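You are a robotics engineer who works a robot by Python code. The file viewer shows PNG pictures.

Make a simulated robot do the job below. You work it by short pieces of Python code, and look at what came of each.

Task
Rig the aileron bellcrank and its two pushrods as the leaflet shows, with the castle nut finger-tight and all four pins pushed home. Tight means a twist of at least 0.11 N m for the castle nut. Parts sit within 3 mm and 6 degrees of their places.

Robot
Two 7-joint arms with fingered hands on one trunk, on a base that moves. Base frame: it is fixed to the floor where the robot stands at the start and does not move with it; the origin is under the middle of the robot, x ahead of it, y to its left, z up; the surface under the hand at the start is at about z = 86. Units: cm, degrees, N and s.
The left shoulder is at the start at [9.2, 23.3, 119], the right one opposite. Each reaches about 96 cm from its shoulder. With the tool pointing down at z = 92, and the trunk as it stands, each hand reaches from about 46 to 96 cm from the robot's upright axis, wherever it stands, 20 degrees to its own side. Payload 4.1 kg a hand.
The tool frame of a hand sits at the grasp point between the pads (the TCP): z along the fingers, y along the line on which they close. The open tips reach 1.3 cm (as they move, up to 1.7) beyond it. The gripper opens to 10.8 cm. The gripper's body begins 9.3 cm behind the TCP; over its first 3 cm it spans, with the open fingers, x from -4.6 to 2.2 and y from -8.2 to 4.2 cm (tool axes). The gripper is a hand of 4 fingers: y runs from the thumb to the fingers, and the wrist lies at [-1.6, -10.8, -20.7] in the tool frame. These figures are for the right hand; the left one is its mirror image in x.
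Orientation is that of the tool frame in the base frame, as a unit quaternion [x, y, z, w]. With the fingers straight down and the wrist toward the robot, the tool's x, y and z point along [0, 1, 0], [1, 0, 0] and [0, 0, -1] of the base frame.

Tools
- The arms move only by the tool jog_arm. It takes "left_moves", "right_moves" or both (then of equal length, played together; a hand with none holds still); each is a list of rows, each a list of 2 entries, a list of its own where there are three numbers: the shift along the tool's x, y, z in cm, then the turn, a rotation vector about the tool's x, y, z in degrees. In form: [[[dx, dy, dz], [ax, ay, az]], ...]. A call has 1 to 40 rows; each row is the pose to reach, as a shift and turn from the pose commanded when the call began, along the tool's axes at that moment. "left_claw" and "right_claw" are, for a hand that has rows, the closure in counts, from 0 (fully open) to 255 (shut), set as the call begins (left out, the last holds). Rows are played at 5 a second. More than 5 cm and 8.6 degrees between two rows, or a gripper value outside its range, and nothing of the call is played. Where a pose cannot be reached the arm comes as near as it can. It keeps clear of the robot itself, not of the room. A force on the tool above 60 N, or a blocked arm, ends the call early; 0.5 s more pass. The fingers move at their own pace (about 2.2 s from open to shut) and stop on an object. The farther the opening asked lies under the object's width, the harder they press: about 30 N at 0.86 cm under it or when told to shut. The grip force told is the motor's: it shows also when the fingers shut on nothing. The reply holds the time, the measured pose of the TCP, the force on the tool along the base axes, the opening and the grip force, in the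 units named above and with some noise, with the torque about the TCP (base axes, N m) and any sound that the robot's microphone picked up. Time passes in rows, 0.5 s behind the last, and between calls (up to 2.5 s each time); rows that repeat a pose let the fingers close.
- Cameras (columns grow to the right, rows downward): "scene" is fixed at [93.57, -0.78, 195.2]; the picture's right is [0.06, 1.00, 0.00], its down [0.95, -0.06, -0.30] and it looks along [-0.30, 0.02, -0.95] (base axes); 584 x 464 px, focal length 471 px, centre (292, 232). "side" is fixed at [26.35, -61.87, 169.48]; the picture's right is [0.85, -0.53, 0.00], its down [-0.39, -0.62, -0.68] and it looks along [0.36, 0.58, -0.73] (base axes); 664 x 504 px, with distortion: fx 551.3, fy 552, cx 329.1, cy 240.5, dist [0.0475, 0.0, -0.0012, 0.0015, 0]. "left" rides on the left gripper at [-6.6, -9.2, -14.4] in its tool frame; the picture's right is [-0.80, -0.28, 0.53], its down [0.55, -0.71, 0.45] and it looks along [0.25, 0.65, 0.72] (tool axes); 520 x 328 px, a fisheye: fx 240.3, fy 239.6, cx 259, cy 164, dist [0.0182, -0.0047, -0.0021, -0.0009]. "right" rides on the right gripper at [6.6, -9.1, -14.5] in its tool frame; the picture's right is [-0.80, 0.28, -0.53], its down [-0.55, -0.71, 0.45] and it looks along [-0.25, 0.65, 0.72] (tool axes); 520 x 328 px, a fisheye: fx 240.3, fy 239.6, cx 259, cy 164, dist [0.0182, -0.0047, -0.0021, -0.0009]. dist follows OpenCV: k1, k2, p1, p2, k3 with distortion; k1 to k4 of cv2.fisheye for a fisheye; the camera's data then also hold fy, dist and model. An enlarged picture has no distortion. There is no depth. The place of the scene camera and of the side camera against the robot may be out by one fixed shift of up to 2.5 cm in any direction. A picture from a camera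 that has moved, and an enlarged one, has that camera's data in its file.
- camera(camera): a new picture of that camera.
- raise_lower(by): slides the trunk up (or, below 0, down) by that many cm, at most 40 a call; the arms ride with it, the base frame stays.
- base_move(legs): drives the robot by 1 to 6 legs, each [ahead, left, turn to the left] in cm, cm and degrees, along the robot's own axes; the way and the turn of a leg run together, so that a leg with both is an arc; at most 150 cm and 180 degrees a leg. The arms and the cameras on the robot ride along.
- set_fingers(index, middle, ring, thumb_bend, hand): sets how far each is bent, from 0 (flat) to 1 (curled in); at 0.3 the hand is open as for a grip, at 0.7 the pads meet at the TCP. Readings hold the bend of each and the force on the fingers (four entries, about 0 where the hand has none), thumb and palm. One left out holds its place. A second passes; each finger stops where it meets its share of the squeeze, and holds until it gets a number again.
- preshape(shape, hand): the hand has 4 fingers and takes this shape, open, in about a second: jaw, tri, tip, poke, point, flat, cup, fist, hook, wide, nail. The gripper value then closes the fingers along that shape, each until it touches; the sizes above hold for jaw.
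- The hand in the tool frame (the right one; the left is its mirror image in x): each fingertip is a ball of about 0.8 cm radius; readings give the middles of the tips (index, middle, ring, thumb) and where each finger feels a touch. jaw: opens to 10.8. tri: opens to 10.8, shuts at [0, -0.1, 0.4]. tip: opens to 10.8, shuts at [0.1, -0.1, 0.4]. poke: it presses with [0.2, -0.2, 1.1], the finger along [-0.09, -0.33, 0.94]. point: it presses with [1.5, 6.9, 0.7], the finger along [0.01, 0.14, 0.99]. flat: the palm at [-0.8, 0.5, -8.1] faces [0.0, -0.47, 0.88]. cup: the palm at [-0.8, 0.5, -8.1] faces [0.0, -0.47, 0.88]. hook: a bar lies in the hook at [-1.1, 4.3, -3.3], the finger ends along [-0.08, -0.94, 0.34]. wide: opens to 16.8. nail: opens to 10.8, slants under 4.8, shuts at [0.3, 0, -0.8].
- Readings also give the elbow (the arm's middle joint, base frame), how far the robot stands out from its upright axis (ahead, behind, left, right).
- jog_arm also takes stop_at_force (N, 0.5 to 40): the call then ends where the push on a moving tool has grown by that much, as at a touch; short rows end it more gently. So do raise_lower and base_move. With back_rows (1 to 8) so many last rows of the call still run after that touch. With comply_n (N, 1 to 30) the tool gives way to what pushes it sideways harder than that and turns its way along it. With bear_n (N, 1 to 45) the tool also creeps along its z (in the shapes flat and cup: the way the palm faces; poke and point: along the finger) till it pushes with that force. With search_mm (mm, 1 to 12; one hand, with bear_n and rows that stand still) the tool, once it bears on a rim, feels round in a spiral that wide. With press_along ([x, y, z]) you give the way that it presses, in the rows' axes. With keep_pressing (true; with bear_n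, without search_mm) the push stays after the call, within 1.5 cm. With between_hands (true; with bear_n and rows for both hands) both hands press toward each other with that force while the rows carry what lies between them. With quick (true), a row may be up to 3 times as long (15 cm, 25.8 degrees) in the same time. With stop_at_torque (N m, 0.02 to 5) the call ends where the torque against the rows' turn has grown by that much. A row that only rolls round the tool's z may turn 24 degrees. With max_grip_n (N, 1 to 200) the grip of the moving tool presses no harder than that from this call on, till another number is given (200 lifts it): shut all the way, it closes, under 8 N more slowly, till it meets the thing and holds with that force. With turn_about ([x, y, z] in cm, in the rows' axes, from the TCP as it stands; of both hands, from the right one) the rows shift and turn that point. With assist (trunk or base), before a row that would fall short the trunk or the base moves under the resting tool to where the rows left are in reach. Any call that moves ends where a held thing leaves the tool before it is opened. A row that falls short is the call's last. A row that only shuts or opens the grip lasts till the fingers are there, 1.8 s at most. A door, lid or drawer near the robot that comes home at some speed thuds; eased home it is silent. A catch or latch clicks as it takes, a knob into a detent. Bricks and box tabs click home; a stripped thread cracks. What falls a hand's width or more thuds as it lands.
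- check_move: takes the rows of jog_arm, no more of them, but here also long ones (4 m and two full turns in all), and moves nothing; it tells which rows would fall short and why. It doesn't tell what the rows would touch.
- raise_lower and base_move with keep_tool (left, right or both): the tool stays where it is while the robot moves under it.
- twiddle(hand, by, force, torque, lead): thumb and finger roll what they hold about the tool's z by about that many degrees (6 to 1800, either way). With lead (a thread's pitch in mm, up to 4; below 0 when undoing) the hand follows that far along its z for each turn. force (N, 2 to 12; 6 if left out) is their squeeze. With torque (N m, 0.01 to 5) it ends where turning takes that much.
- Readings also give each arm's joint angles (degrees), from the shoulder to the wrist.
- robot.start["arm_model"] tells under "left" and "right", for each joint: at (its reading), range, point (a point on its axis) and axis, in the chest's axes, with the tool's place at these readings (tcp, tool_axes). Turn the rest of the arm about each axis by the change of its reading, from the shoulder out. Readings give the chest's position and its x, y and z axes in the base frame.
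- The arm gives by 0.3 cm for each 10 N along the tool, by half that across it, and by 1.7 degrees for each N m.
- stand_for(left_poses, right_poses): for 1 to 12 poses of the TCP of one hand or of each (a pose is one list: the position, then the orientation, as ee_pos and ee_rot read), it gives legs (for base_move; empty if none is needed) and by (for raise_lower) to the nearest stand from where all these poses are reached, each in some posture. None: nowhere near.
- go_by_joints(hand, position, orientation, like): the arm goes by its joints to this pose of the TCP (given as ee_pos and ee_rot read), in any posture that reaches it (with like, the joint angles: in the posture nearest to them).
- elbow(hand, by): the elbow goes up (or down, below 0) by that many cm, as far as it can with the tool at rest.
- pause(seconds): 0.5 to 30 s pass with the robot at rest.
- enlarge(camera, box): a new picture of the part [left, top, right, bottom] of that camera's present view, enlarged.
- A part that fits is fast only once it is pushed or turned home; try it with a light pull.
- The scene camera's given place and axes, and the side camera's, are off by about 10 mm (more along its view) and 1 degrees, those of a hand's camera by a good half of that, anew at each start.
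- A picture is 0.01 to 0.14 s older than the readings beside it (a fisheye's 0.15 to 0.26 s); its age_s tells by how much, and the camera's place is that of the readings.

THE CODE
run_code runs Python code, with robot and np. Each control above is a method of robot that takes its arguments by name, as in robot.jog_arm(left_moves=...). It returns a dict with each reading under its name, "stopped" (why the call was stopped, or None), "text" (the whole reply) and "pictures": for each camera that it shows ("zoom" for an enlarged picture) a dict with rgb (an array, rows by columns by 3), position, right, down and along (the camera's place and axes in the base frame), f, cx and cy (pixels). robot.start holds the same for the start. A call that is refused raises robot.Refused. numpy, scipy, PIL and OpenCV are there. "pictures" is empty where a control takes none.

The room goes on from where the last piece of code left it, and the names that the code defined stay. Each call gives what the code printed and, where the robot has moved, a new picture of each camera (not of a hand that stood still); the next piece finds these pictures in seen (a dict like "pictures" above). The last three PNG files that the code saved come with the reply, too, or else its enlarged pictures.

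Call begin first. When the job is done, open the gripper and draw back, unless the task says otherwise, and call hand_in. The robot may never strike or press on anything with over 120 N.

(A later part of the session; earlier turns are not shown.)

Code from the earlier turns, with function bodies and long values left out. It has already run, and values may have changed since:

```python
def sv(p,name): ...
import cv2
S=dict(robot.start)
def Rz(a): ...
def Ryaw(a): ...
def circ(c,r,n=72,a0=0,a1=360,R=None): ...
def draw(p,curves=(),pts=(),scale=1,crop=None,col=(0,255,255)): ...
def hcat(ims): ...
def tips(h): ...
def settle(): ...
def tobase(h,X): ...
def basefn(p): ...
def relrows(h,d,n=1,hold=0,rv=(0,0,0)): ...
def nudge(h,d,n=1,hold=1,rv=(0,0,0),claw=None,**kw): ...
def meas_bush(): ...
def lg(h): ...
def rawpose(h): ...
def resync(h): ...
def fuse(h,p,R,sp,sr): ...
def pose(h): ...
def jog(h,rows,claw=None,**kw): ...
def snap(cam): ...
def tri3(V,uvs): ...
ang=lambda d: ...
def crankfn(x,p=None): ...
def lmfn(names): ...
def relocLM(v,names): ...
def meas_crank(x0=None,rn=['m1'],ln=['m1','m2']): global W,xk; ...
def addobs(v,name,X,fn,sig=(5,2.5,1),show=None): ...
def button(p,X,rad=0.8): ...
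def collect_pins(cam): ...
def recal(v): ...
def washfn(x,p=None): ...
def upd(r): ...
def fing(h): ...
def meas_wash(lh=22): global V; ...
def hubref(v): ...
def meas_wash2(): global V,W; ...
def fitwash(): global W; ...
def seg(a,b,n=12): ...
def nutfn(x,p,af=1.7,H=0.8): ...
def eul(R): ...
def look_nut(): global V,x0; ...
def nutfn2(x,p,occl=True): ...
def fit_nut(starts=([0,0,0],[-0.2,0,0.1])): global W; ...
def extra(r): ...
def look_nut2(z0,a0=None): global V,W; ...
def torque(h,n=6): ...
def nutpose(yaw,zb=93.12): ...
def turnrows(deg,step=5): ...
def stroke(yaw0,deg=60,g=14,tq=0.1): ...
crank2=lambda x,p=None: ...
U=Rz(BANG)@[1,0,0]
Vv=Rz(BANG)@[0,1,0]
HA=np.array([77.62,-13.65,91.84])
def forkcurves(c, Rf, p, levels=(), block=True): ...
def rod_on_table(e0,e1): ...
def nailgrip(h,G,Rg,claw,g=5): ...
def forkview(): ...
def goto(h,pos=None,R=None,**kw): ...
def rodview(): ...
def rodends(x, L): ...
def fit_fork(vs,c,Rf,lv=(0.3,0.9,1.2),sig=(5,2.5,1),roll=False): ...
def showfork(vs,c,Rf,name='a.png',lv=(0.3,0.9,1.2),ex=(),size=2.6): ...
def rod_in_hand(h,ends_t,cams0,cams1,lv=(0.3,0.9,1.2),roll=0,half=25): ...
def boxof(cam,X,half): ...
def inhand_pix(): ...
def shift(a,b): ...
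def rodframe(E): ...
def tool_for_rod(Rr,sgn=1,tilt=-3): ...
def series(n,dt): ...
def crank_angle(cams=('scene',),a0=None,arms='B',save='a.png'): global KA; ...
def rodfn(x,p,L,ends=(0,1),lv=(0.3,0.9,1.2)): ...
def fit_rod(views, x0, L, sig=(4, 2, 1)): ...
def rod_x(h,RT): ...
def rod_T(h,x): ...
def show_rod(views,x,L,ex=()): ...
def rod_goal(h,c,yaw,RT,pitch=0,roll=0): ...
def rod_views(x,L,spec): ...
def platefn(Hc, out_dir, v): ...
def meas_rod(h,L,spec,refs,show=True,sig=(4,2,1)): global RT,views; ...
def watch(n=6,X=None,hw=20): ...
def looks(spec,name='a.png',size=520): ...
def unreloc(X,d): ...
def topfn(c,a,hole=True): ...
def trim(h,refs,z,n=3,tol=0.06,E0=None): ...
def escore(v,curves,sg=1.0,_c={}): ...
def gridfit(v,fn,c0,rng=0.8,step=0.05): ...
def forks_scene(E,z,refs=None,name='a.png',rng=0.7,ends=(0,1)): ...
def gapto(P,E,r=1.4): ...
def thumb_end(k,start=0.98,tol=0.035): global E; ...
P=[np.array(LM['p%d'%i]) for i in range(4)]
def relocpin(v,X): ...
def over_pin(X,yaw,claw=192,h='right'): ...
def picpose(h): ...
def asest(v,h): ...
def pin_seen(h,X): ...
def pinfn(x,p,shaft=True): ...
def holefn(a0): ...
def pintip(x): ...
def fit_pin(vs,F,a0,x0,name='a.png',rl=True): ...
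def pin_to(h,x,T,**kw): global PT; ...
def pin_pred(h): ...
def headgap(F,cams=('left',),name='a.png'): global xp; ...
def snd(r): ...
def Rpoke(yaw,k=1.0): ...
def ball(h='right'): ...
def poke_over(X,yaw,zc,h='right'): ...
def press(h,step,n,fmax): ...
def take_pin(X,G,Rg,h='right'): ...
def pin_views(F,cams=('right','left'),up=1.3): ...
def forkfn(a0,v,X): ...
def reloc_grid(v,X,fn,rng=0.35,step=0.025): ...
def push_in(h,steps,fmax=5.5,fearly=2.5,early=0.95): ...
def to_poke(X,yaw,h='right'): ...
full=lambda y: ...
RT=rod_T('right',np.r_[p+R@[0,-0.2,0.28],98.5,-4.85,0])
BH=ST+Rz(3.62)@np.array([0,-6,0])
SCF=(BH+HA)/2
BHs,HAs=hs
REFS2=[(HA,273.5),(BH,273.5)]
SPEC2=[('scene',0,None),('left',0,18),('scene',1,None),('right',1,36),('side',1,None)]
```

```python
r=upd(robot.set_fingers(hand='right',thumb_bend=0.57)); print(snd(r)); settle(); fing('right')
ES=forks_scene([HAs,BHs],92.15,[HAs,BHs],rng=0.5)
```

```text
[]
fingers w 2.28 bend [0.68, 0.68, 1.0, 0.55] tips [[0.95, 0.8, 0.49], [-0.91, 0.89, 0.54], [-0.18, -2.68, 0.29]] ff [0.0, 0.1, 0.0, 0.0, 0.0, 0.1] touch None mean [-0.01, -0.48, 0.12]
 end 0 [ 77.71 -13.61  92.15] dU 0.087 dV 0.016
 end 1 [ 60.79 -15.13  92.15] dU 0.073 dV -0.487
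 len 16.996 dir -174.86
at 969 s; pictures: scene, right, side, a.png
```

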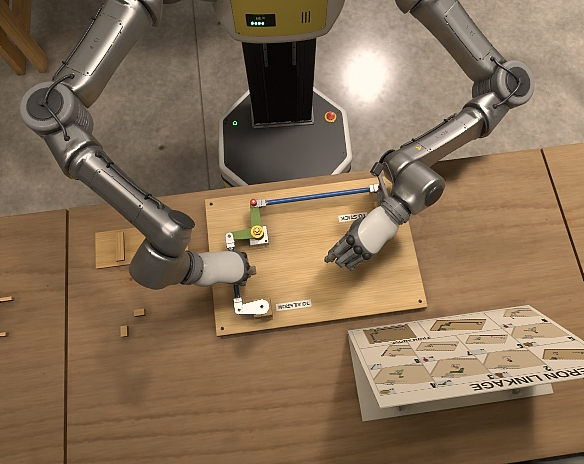

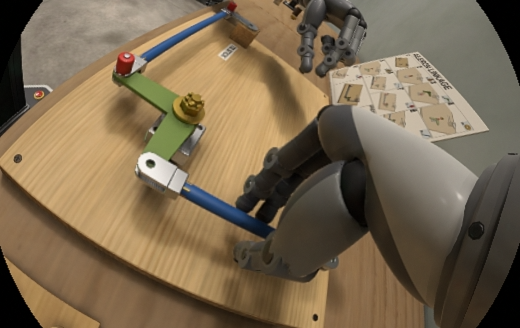

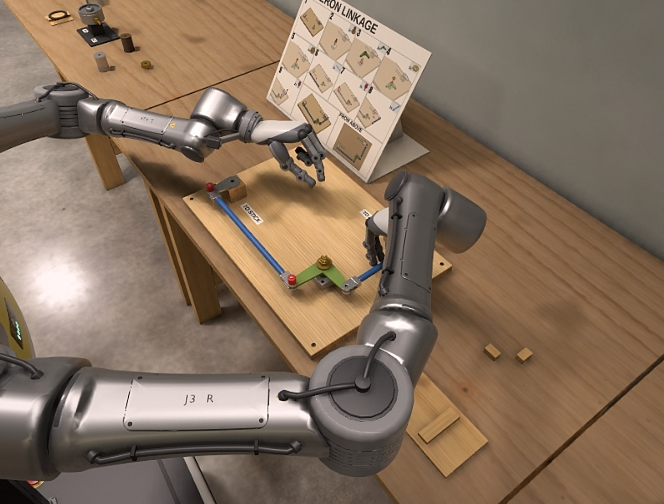

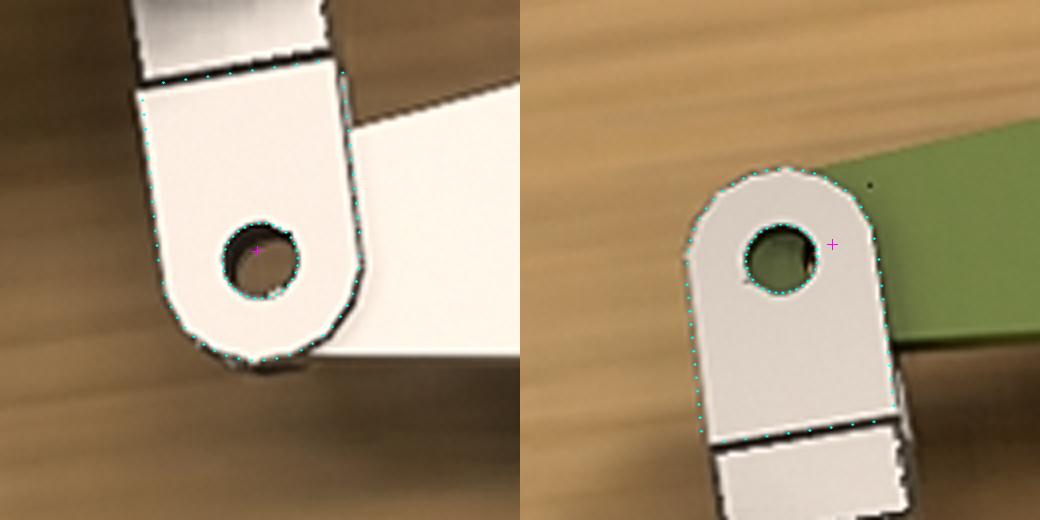

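```python
nudge('right',0.3*Vv,1,0); nudge('right',-3.3*U+np.array([0,0,0.15]),4,1); print(tips('right'))
nudge('right',0.55*Vv,3,3)
for i in range(6):
    ES=forks_scene(ES,92.15,[HAs,BHs],rng=0.35)
    d=(ES[1]-BHs)@Vv
    if d>-0.06: break
    nudge('right',min(0.2,max(0.05,-d*0.55))*Vv,1,3)
```

```text
right t=969.4 p [ 69.21 -13.6   91.76] yaw 91.3 z [0.0, 0.077, -0.997] F [0.7, 0.5, -0.4] T [0.02, -0.01, 0.02] w 2.28 gf 0.0 stop: None
right t=970.8 p [ 65.89 -13.82  91.9 ] yaw 91.4 z [-0.0, 0.077, -0.997] F [0.0, -0.1, 0.7] T [0.0, 0.0, -0.01] w 2.28 gf 0.0 stop: None
[[ 64.92 -13.01  91.47]
 [ 66.78 -12.87  91.43]
 [ 68.62 -14.67  98.94]
 [ 66.13 -16.46  91.41]]
right t=972.0 p [ 65.87 -13.27  91.91] yaw 91.4 z [-0.0, 0.077, -0.997] F [-0.1, -0.3, -0.2] T [0.02, -0.01, -0.01] w 2.3 gf 0.3 stop: None
 end 0 [ 77.71 -13.59  92.15] dU 0.087 dV 0.027
 end 1 [ 60.78 -15.02  92.15] dU 0.073 dV -0.376
 len 16.994 dir -175.20
right t=972.9 p [ 65.88 -13.08  91.9 ] yaw 91.4 z [-0.0, 0.076, -0.997] F [0.0, -0.9, -0.2] T [0.03, 0.02, -0.01] w 2.3 gf 0.2 stop: None
 end 0 [ 77.72 -13.6   92.15] dU 0.099 dV 0.026
 end 1 [ 60.76 -14.69  92.15] dU 0.070 dV -0.045
 len 17.004 dir -176.32
at 973 s; pictures: scene, right, side, a.png
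```

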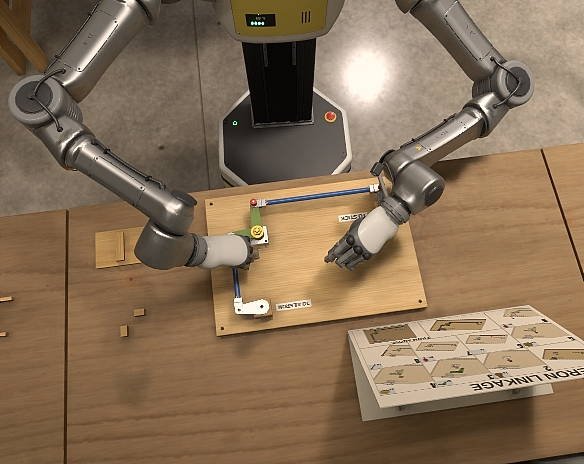

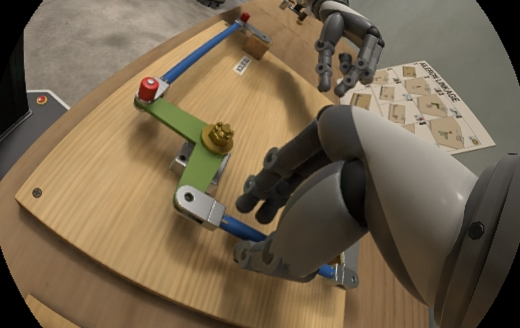

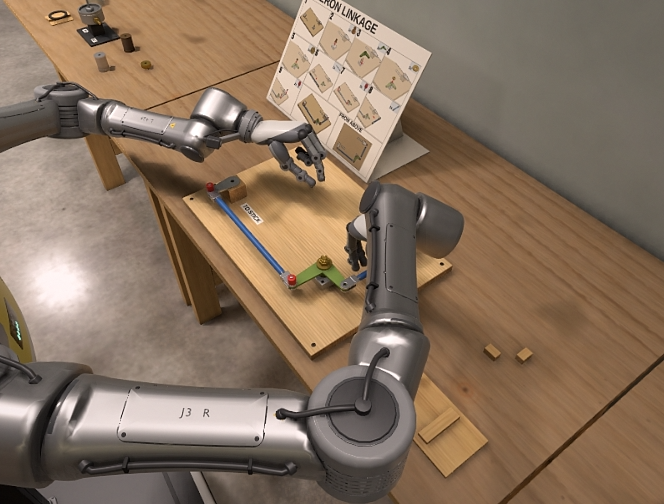

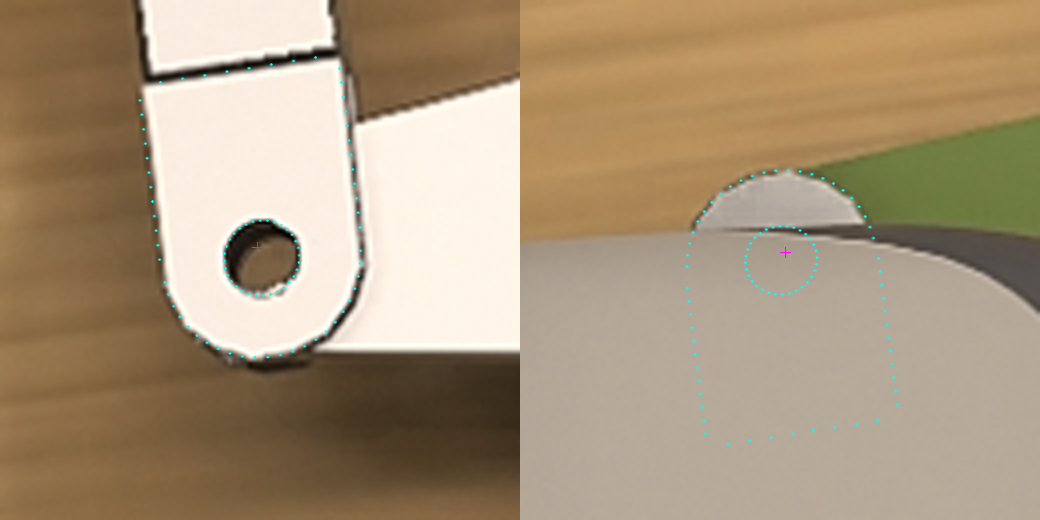

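```python
nudge('right',-0.55*Vv,2,0); nudge('right',[0,0,8],4,0)
upd(robot.preshape(shape='tri',hand='right'))
goto('right',[62,-31,101],Ryaw(35),step=3,hold=0,claw=192,quiet=True)
G,Rg,v=over_pin(P[3],35); fing('right'); print(S['right_joint angles'],S['right_elbow'])
ES=forks_scene(ES,92.15,[HAs,BHs],rng=0.25)
```

```text
right t=973.8 p [ 65.9  -13.62  91.92] yaw 91.4 z [-0.0, 0.076, -0.997] F [-0.2, 0.5, 0.4] T [-0.02, -0.01, 0.02] w 2.3 gf 0.0 stop: None
right t=975.1 p [ 65.9  -13.64  99.88] yaw 91.4 z [-0.001, 0.076, -0.997] F [0.4, -0.4, 0.3] T [0.01, 0.01, -0.03] w 2.3 gf 0.1 stop: None
right t=980.4 p [ 61.42 -33.25  92.97] yaw 34.8 z [-0.0, -0.0, -1.0] F [0.2, -0.2, 0.1] T [-0.01, -0.01, 0.0] w 2.63 gf 0.0 stop: None
seen [ 61.49 -33.03  90.19] LM [ 61.47 -33.13  90.19]
tri w 2.63 bend [0.6, 0.6, 0.95, 0.61] tips [[0.93, 2.1, 0.36], [-0.94, 2.14, 0.41], [-0.08, -2.19, 0.3]] ff [0.1, 0.0, 0.0, 0.0, 0.0, 0.0] touch None mean [0.17, -0.09, -0.48]
[77.7, 86.8, -91.0, 120.0, 76.1, -32.9, 23.6] [24.76, -57.63, 124.38]
 end 0 [ 77.73 -13.58  92.15] dU 0.100 dV 0.037
 end 1 [ 60.77 -14.71  92.15] dU 0.080 dV -0.066
 len 16.995 dir -176.21
at 980 s; pictures: scene, right, side, a.png
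```

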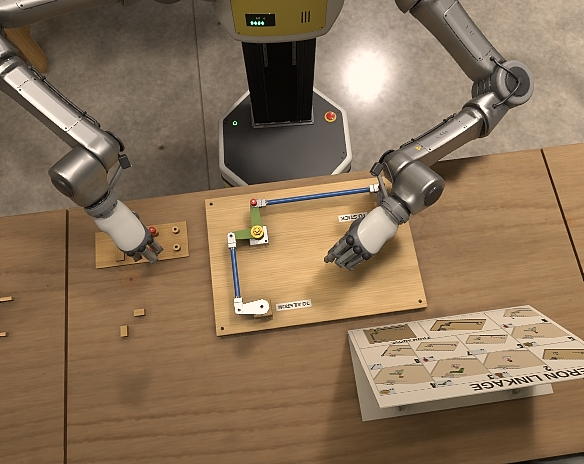

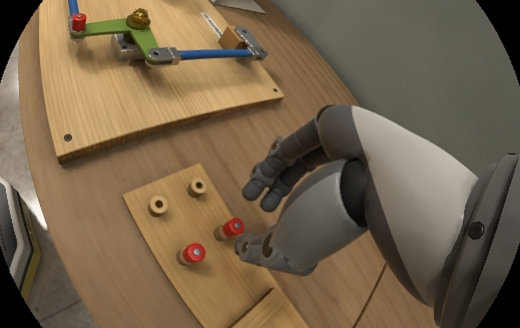

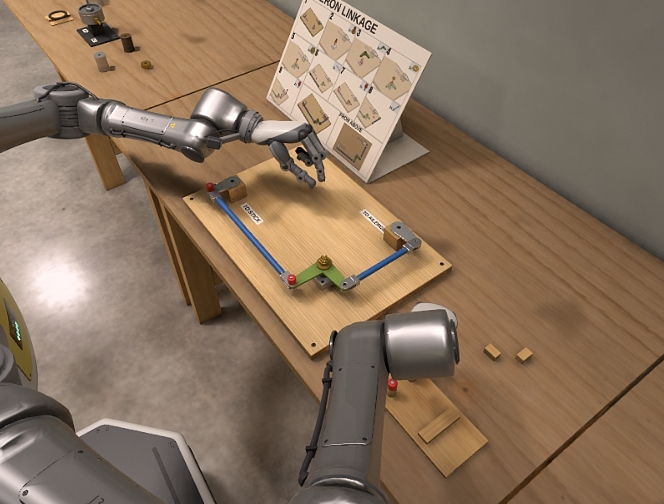

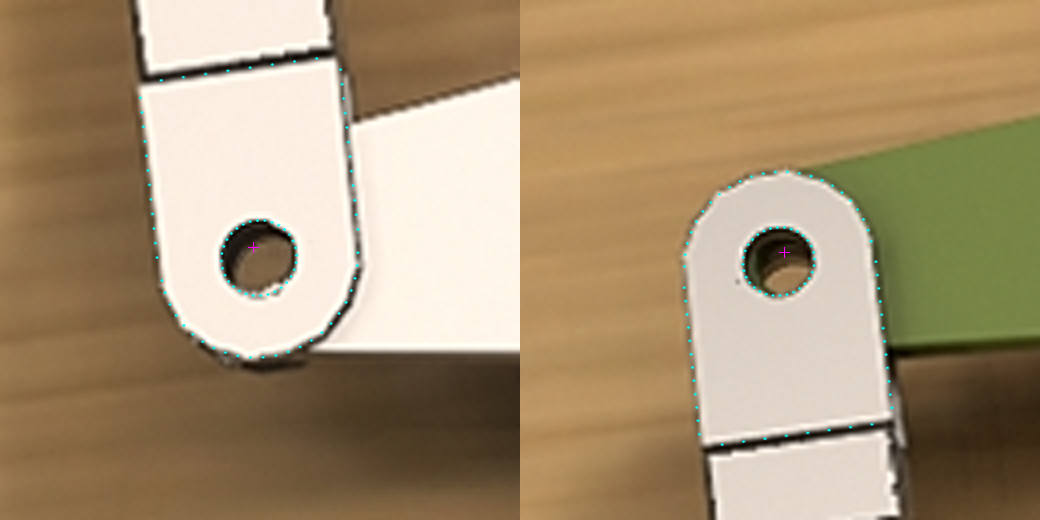

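```python
take_pin(P[3],G,Rg)
FB=BH+(ES[1]-BHs); FB[2]=92.15; print(FB)
goto('right',[FB[0],FB[1],99.3],Ryaw(12),step=3,hold=0,quiet=True,claw=255,max_grip_n=8)
goto('right',[FB[0],FB[1],96.3],Ryaw(12),step=1,hold=3); fing('right')
PRI={'left':((0.02,-0.02),0.15)}
p,R=pose('right'); x0=np.r_[p+R@[0,0.05,1.3],0,1]
xp,V=fit_pin(pin_views(FB),FB,183.8,x0)
```

```text
right t=982.1 p [ 61.47 -33.13  89.96] yaw 34.9 z [-0.0, -0.0, -1.0] F [-0.4, 0.0, 0.4] T [0.01, 0.0, 0.02] w 2.63 gf 0.1 stop: None
in tool [ 0.02  0.03 -0.22]
right t=985.2 p [ 61.51 -33.12  89.97] yaw 34.9 z [-0.0, -0.0, -1.0] F [0.0, -0.4, 0.7] T [-0.02, 0.02, 0.0] w 0.61 gf 7.6 stop: None
tri w 0.61 bend [0.67, 0.69, 1.0, 0.67] tips [[0.99, 1.02, 0.52], [-0.88, 0.78, 0.43], [-0.04, -1.19, 0.24]] ff [4.6, 4.1, 0.1, 0.0, 5.8, 0.0] touch [[0.75, 0.74, 0.41], [-0.41, 0.51, 0.52], None, [0.03, -0.58, 0.32]] mean [0.0, -0.09, 0.09]
right t=987.5 p [ 61.5  -33.13  92.36] yaw 34.8 z [-0.0, -0.0, -1.0] F [0.0, -0.5, -0.3] T [-0.01, -0.02, -0.01] w 0.61 gf 7.7 stop: None
right t=988.6 p [ 61.48 -33.18  99.35] yaw 34.8 z [-0.0, -0.0, -1.0] F [-0.5, -0.1, -0.5] T [0.01, -0.03, 0.03] w 0.6 gf 7.9 stop: None
tri w 0.6 bend [0.68, 0.69, 1.0, 0.67] tips [[0.96, 1.1, 0.37], [-0.88, 0.78, 0.43], [-0.04, -1.19, 0.24]] ff [5.3, 4.1, 0.0, 0.0, 6.1, 0.0] touch [[0.64, 0.66, 0.42], [-0.41, 0.54, 0.35], None, [0.04, -0.6, 0.28]] mean None
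[ 60.77 -14.73  92.15]
right t=992.9 p [ 60.73 -14.71  96.32] yaw 12.0 z [-0.003, -0.002, -1.0] F [-0.5, -1.7, 0.1] T [0.01, -0.04, 0.0] w 0.69 gf 5.2 stop: None
tri w 0.69 bend [0.68, 0.7, 1.0, 0.67] tips [[0.96, 1.1, 0.37], [-1.02, 0.87, 0.39], [-0.04, -1.19, 0.24]] ff [3.9, 2.1, 0.0, 0.0, 4.3, 0.1] touch [[0.55, 0.68, 0.36], [-0.5, 0.52, 0.35], None, [-0.03, -0.56, 0.26]] mean [-0.1, 0.44, -0.26]
  reloc right [-0.03  0.03]
  reloc left [ 0.05 -0.14]
pin [ 60.85 -14.48  94.97  -1.24   2.96] tip-hole [-0.02  0.2   0.92]
at 993 s; pictures: scene, right, side, a.png
```

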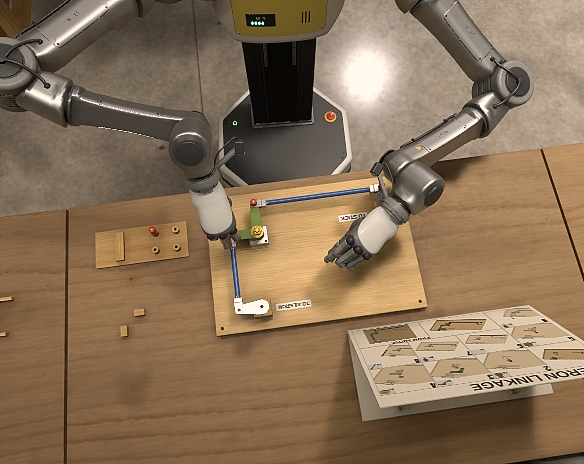

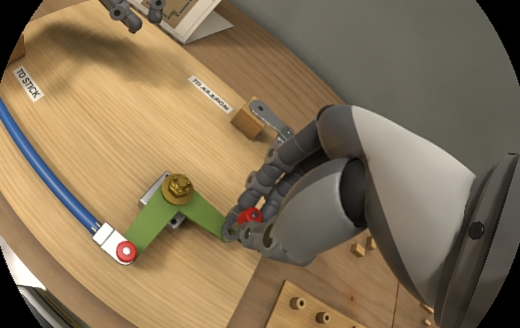

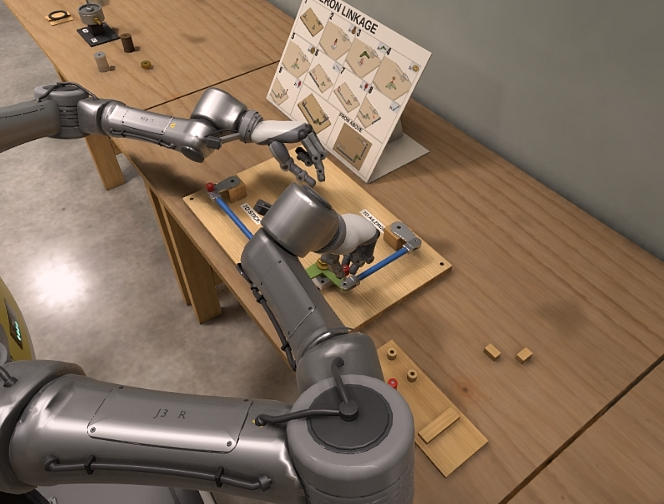

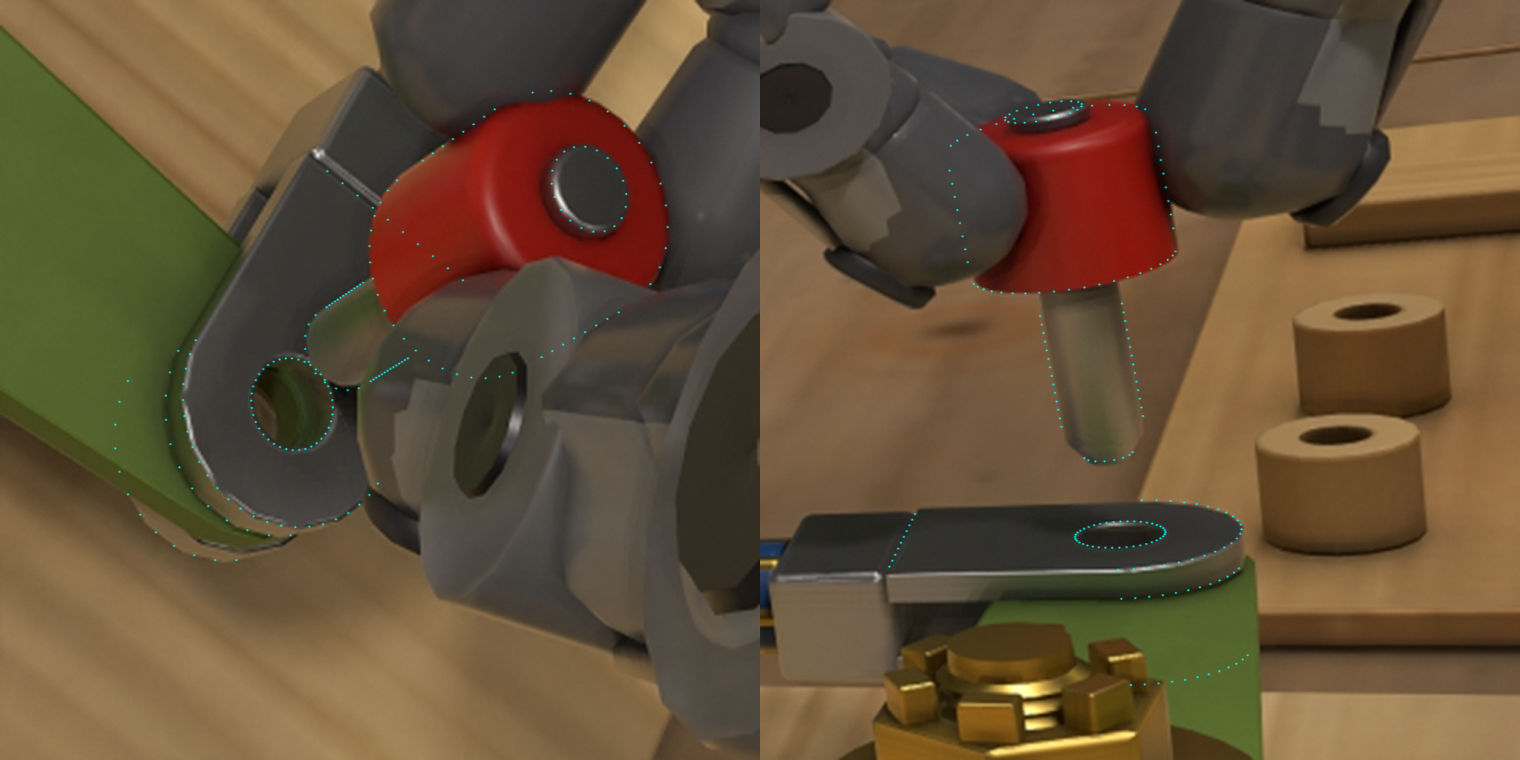

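```python
AIM=FB+0.35*np.r_[(BH-FB)[:2],0]
pin_to('right',xp,AIM+[0,0,0.32],step=0.3,astep=1.5,hold=4,claw=255,max_grip_n=10)
xp,V=fit_pin(pin_views(FB),FB,183.8,pin_pred('right')); fing('right'); print('to aim',AIM-pintip(xp))
```

```text
right t=994.8 p [ 60.5  -14.93  95.72] yaw 12.1 z [0.047, 0.021, -0.999] F [-0.2, 0.4, 0.1] T [0.0, 0.03, 0.01] w 0.55 gf 7.2 stop: None
  reloc right [-0.07  0.07]
  reloc left [ 0.07 -0.14]
pin [ 60.69 -14.75  94.34   0.33   0.67] tip-hole [-0.1  -0.01  0.29]
tri w 0.55 bend [0.67, 0.69, 1.0, 0.67] tips [[0.9, 1.16, 0.42], [-1.02, 0.87, 0.39], [-0.04, -1.19, 0.24]] ff [5.0, 2.9, 0.0, 0.1, 5.4, 0.0] touch [[0.59, 0.64, 0.35], [-0.51, 0.49, 0.42], None, [0.03, -0.59, 0.41]] mean [0.25, -0.21, -0.13]
to aim [ 0.07  0.03 -0.29]
at 995 s; pictures: scene, right, side, a.png
```

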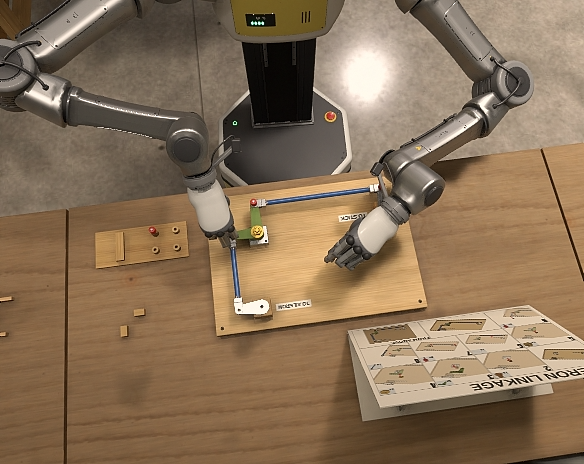

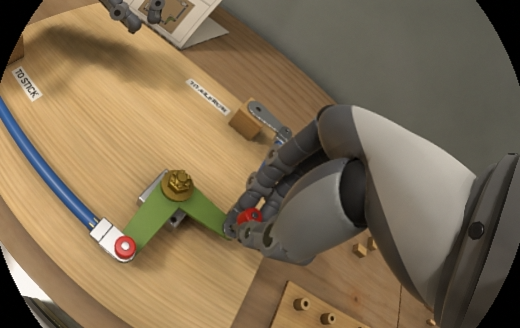

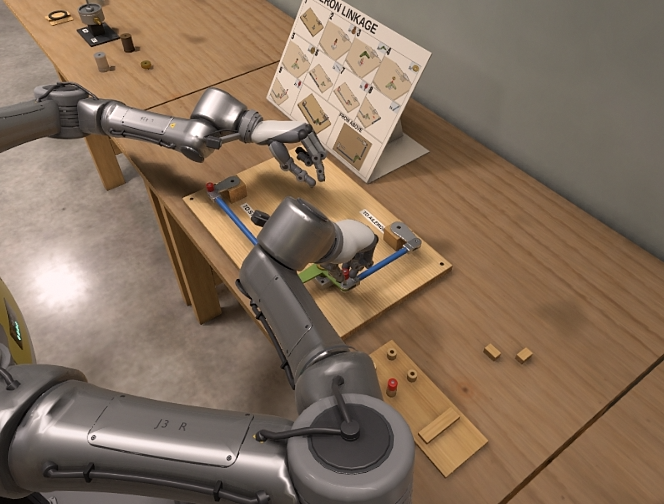

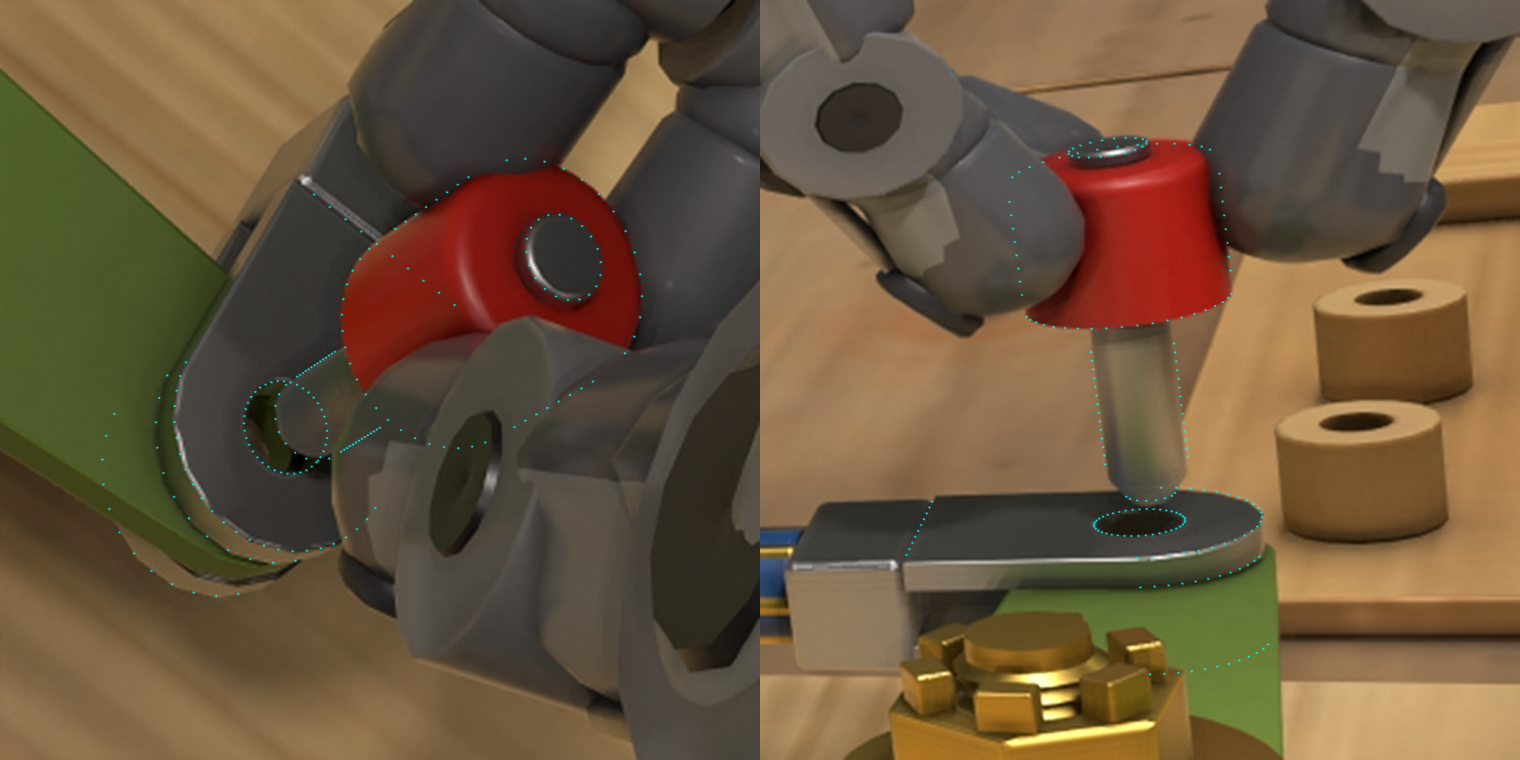

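```python
nudge('right',[0.05,0.04,-0.15],1,1)
tot=push_in('right',[0.2]*10,early=0.7,fmax=5)
looks([('right',FB+[0,0,1],24),('left',FB+[0,0,0.8],20)],'a.png',700); fing('right')
```

```text
right t=995.7 p [ 60.56 -14.87  95.55] yaw 12.1 z [0.045, 0.022, -0.999] F [0.0, 0.0, 1.1] T [0.03, -0.01, 0.01] w 0.55 gf 7.0 stop: None
0.20 [ 60.56 -14.88  95.36] [0.06, 0.29, -0.07] [5.0, 3.0, 0.0, 0.1, 5.3, 0.1] []
0.40 [ 60.58 -14.86  95.15] [0.09, 0.23, -0.29] [4.9, 3.0, 0.0, 0.0, 5.3, 0.1] []
0.60 [ 60.59 -14.87  94.96] [-0.17, 0.11, 0.21] [5.0, 3.0, 0.0, 0.0, 5.5, 0.1] []
0.80 [ 60.61 -14.86  94.77] [-0.16, -0.25, 1.45] [5.1, 3.2, 0.1, 0.1, 5.7, 0.0] []
1.00 [ 60.62 -14.84  94.6 ] [-0.09, -0.08, 2.72] [7.0, 4.1, 0.0, 0.0, 8.3, 0.1] []
1.20 [ 60.63 -14.83  94.4 ] [-0.07, 0.01, 2.66] [7.6, 4.6, 0.0, 0.0, 8.4, 0.0] []
1.40 [ 60.61 -14.83  94.21] [-0.08, -0.45, 2.5] [7.4, 4.8, 0.1, 0.0, 8.5, 0.1] []
1.60 [ 60.61 -14.84  94.03] [0.05, -0.4, 2.58] [6.0, 3.7, 0.0, 0.0, 8.3, 0.0] []
1.80 [ 60.61 -14.84  93.85] [-0.39, -0.51, 4.21] [6.1, 3.8, 0.1, 0.0, 8.6, 0.0] []
2.00 [ 60.61 -14.85  93.69] [-0.3, -1.26, 6.19] [6.2, 3.8, 0.0, 0.1, 8.7, 0.1] []
tri w 0.78 bend [0.69, 0.7, 1.0, 0.66] tips [[1.0, 0.96, 0.4], [-0.9, 0.79, 0.37], [0.07, -1.26, 0.23]] ff [6.2, 3.8, 0.0, 0.1, 8.7, 0.1] touch [[0.71, 0.67, 0.39], [-0.51, 0.52, 0.43], None, [0.09, -0.6, 0.24]] mean [-0.3, -1.26, 6.19]
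at 1007 s; pictures: scene, right, side, a.png
```

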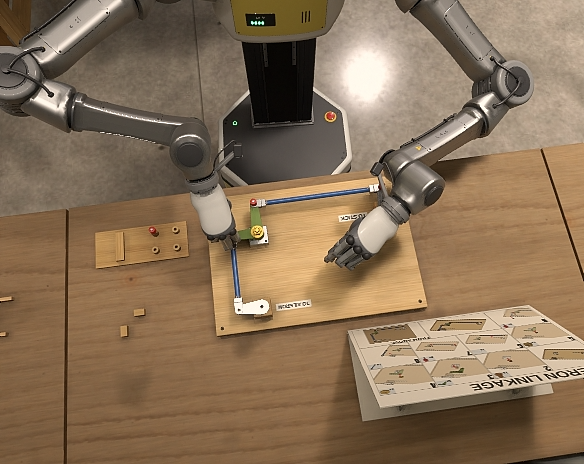

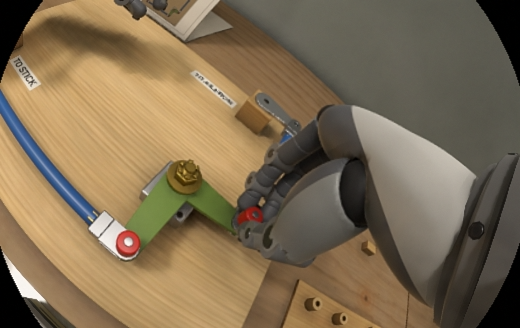

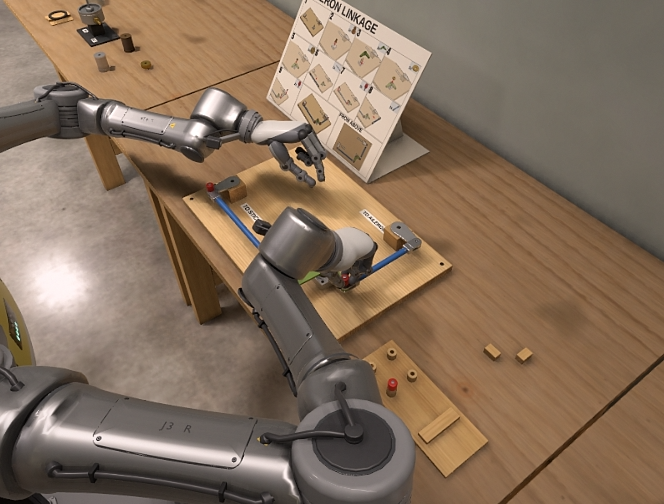

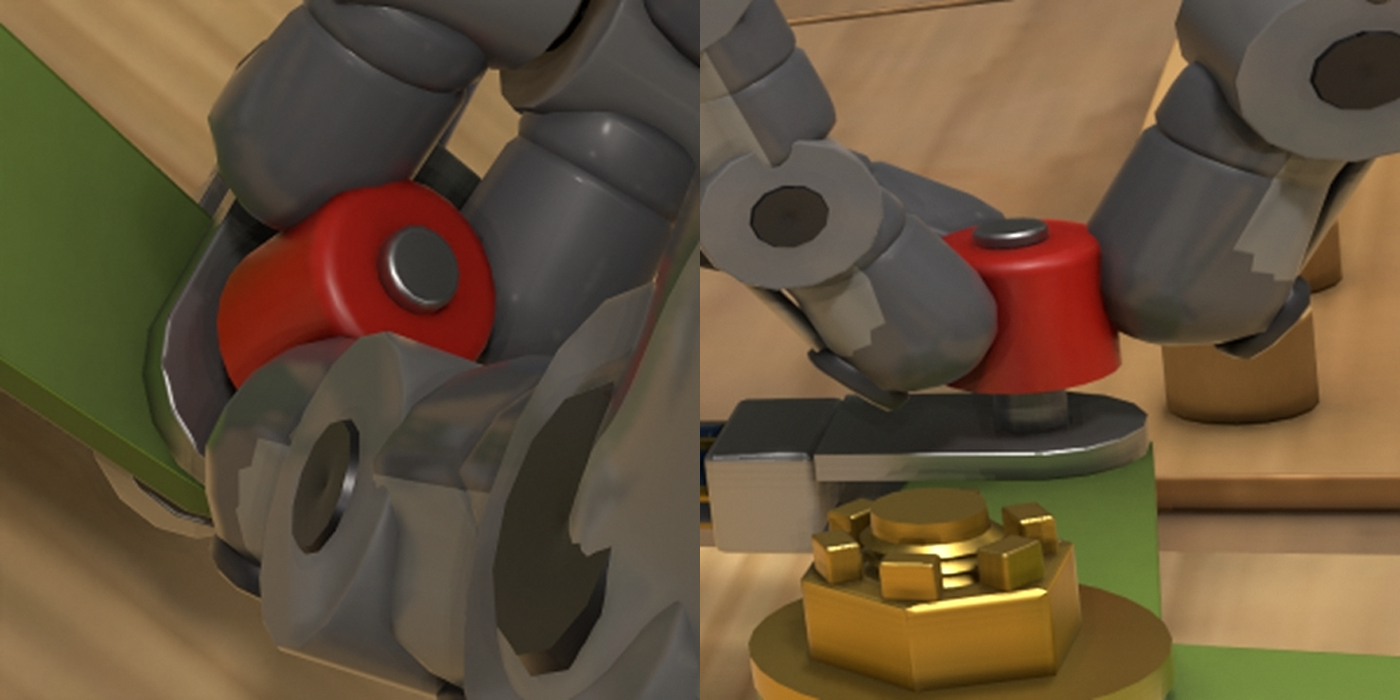

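```python
to_poke(BH+0.1*Rz(25)[:,0],25); print(S['right_joint angles'],S['right_elbow'])
vs=looks([('right',FB+[0,0,2],24),('left',FB+[0,0,2],22)],'b.png')
b=ball(); sv(hcat([cv2.resize(draw(v,[circ(b,0.8,30,R=np.c_[v['right'],v['down'],v['along']]),seg(b,b-[0,0,2.5])]),(650,650)) for v in vs[:2]]),'b.png')
```

```text
right t=1007.6 p [ 60.62 -14.83  94.02] yaw 12.1 z [0.043, 0.023, -0.999] F [-0.3, 0.0, 3.5] T [-0.01, -0.02, -0.02] w 0.59 gf 8.0 stop: None
right t=1010.8 p [ 60.61 -14.84  98.97] yaw 12.1 z [0.043, 0.023, -0.999] F [0.2, -0.5, 0.9] T [0.01, 0.01, 0.03] w 2.89 gf 0.0 stop: None
[0.3, -0.04, 0.29]
right t=1015.8 p [ 60.86 -14.97  95.77] yaw 24.2 z [0.262, 0.224, -0.939] F [0.0, 0.6, 0.5] T [0.03, -0.05, 0.01] w 0.0 gf 0.0 stop: None
right t=1016.5 p [ 60.85 -14.94  95.45] yaw 24.2 z [0.262, 0.225, -0.938] F [-0.2, 0.2, -1.0] T [0.02, -0.01, -0.02] w 0.0 gf 0.0 stop: None
[ 60.76 -14.63  95.19]
[66.5, 73.5, -83.2, 131.3, 16.4, -42.3, 86.1] [31.09, -54.77, 116.42]
at 1017 s; pictures: scene, right, side, b.png
```

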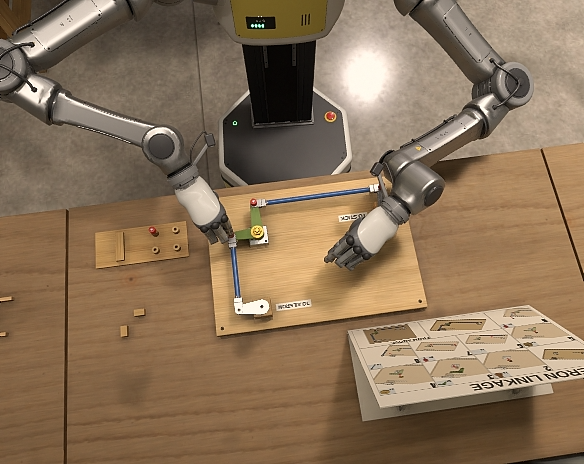

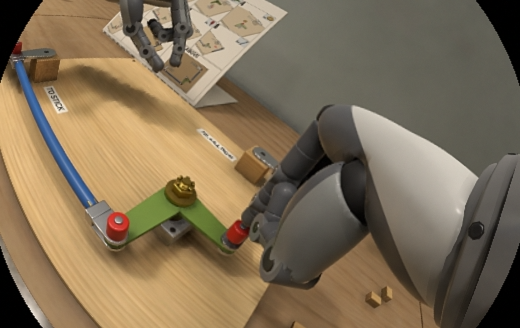

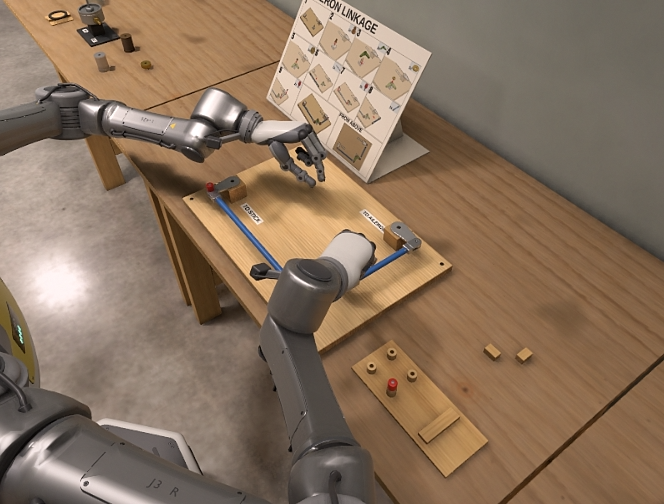

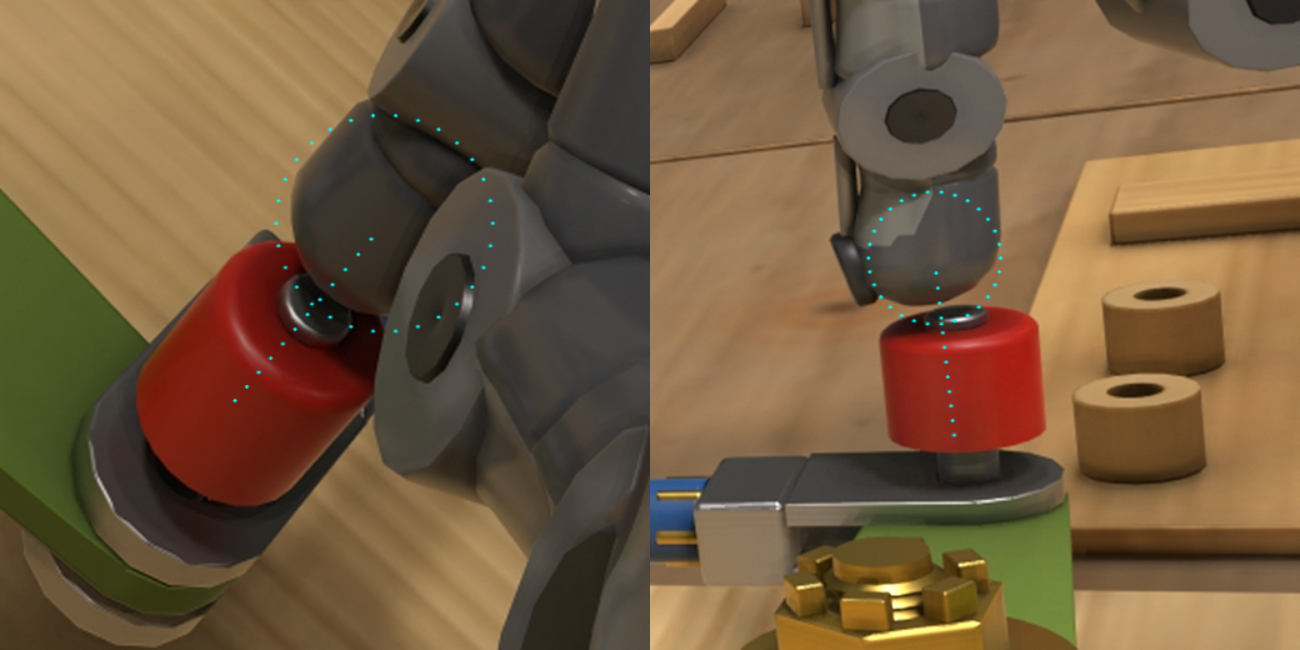

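```python
nudge('right',[-0.05,-0.02,-0.25],1,1)
press('right',0.17,12,11.5)
vs=looks([('right',FB+[0,0,0.5],24),('left',FB+[0,0,0.8],22)],'a.png',650)
```

```text
right t=1017.2 p [ 60.82 -14.96  95.13] yaw 24.2 z [0.263, 0.226, -0.938] F [-0.3, -0.2, 0.3] T [0.04, 0.01, -0.01] w 0.0 gf 0.1 stop: None
[ 60.72 -14.63  94.7 ] [-0.18, -0.41, 0.41] 0.5 []
[ 60.73 -14.63  94.54] [0.05, -0.44, 1.77] 2.2 []
[ 61.01 -14.63  94.38] [0.25, -0.03, 4.06] 4.1 []
[ 61.1  -14.59  94.28] [-0.14, -0.44, 4.97] 5.3 []
[ 60.66 -14.62  94.08] [1.53, 0.16, 7.69] 8.1 []
[ 60.86 -14.65  94.15] [0.58, -0.16, 8.72] 8.7 []
[ 60.7  -14.69  93.96] [0.0, -1.13, 8.57] 7.6 []
[ 60.91 -14.74  93.76] [-0.77, -0.76, 7.84] 8.0 ['heard: snap']
[ 60.95 -14.61  93.66] [-0.98, -0.74, 10.33] 10.7 []
[ 60.99 -14.62  93.54] [-1.89, -1.17, 12.65] 12.8 []
at 1026 s; pictures: scene, right, side, a.png
```

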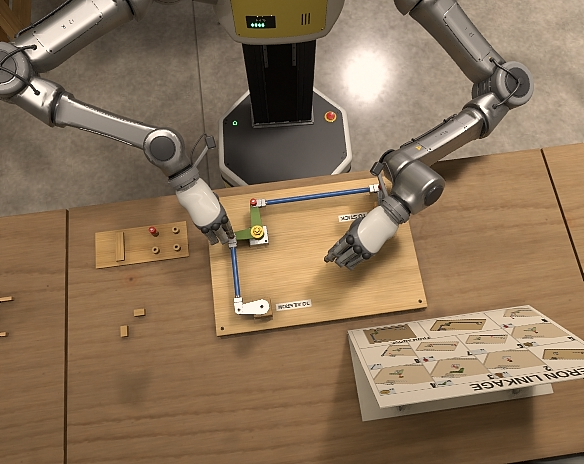

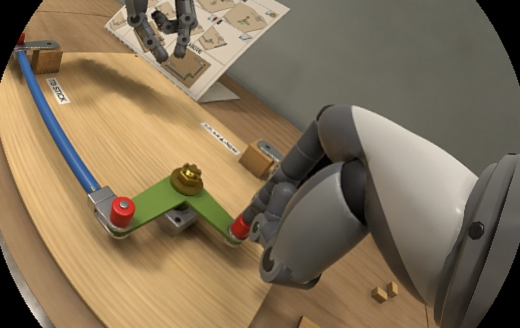

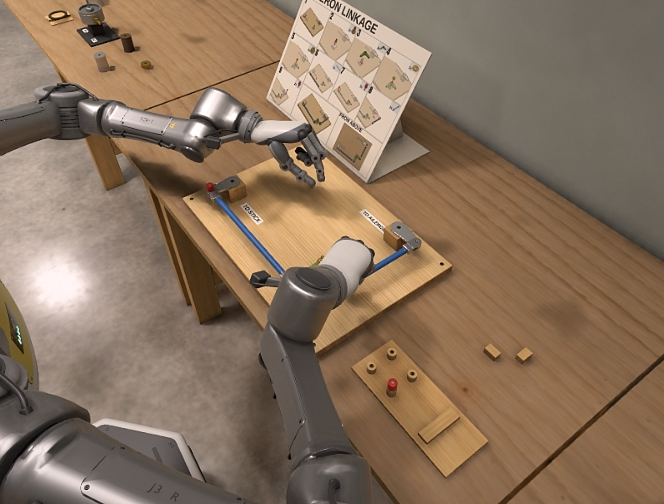

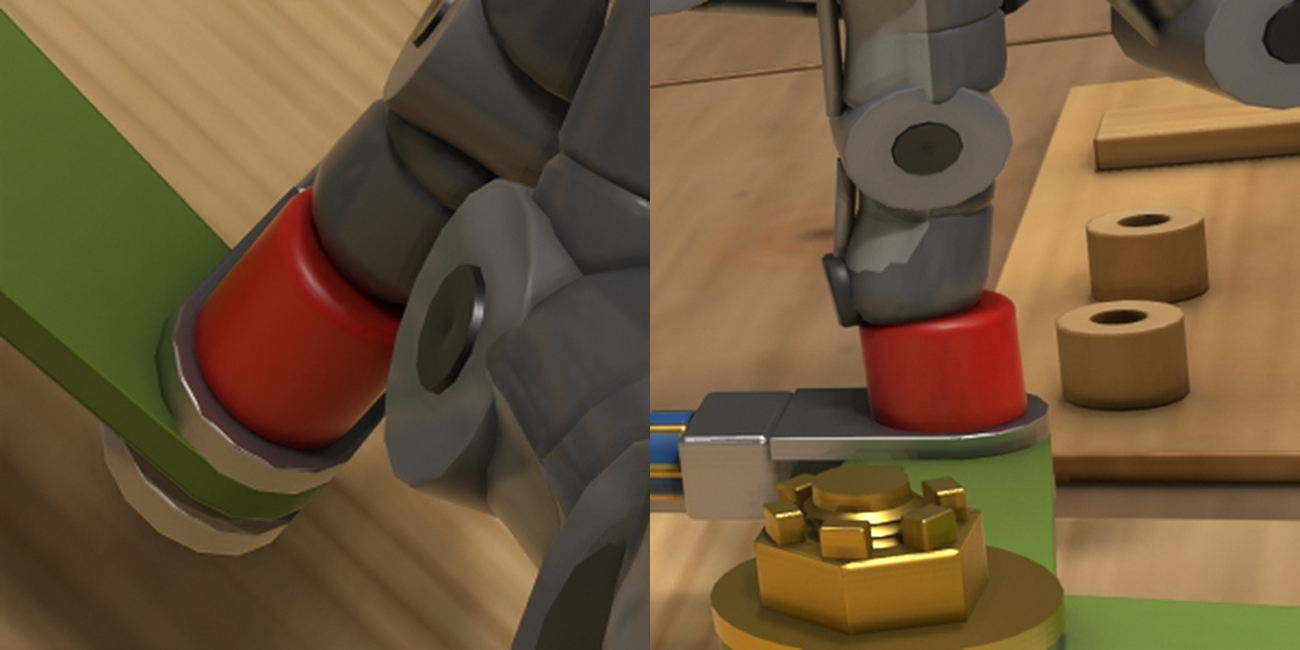

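```python
nudge('right',[0,0,1.5],2,0); goto('right',[61,-16,101],Ryaw(20),step=2,hold=0,quiet=True)
upd(robot.preshape(shape='tri',hand='right'))
goto('right',[57.5,-32,100],Ryaw(20),step=3,hold=0,claw=192,quiet=True)
G,Rg,v=over_pin(P[2],20); fing('right'); print(S['right_joint angles'],S['right_elbow'])
ES=forks_scene([HAs,BHs],92.15,[HAs,BHs],rng=0.4,ends=(0,))
```

```text
right t=1026.8 p [ 60.76 -14.99  95.27] yaw 24.3 z [0.267, 0.227, -0.937] F [-0.4, -1.2, -0.1] T [0.01, -0.03, 0.02] w 0.0 gf 0.0 stop: None
right t=1033.1 p [ 57.04 -33.46  92.86] yaw 20.0 z [-0.001, -0.0, -1.0] F [-0.5, -0.2, 0.9] T [-0.01, -0.02, 0.03] w 2.77 gf 0.1 stop: None
seen [ 57.23 -33.4   90.2 ] LM [ 57.09 -33.39  90.2 ]
tri w 2.77 bend [0.61, 0.6, 0.95, 0.59] tips [[0.99, 2.04, 0.4], [-0.87, 2.14, 0.37], [-0.15, -2.2, 0.37]] ff [0.0, 0.1, 0.1, 0.0, 0.1, 0.0] touch None mean [0.09, 0.47, -0.17]
[78.6, 92.3, -96.4, 130.7, 52.7, -37.4, 56.0] [21.89, -58.77, 124.89]
 end 0 [ 77.69 -13.63  92.15] dU 0.066 dV -0.004
 len 17.044 dir -176.57
at 1033 s; pictures: scene, right, side, a.png
```

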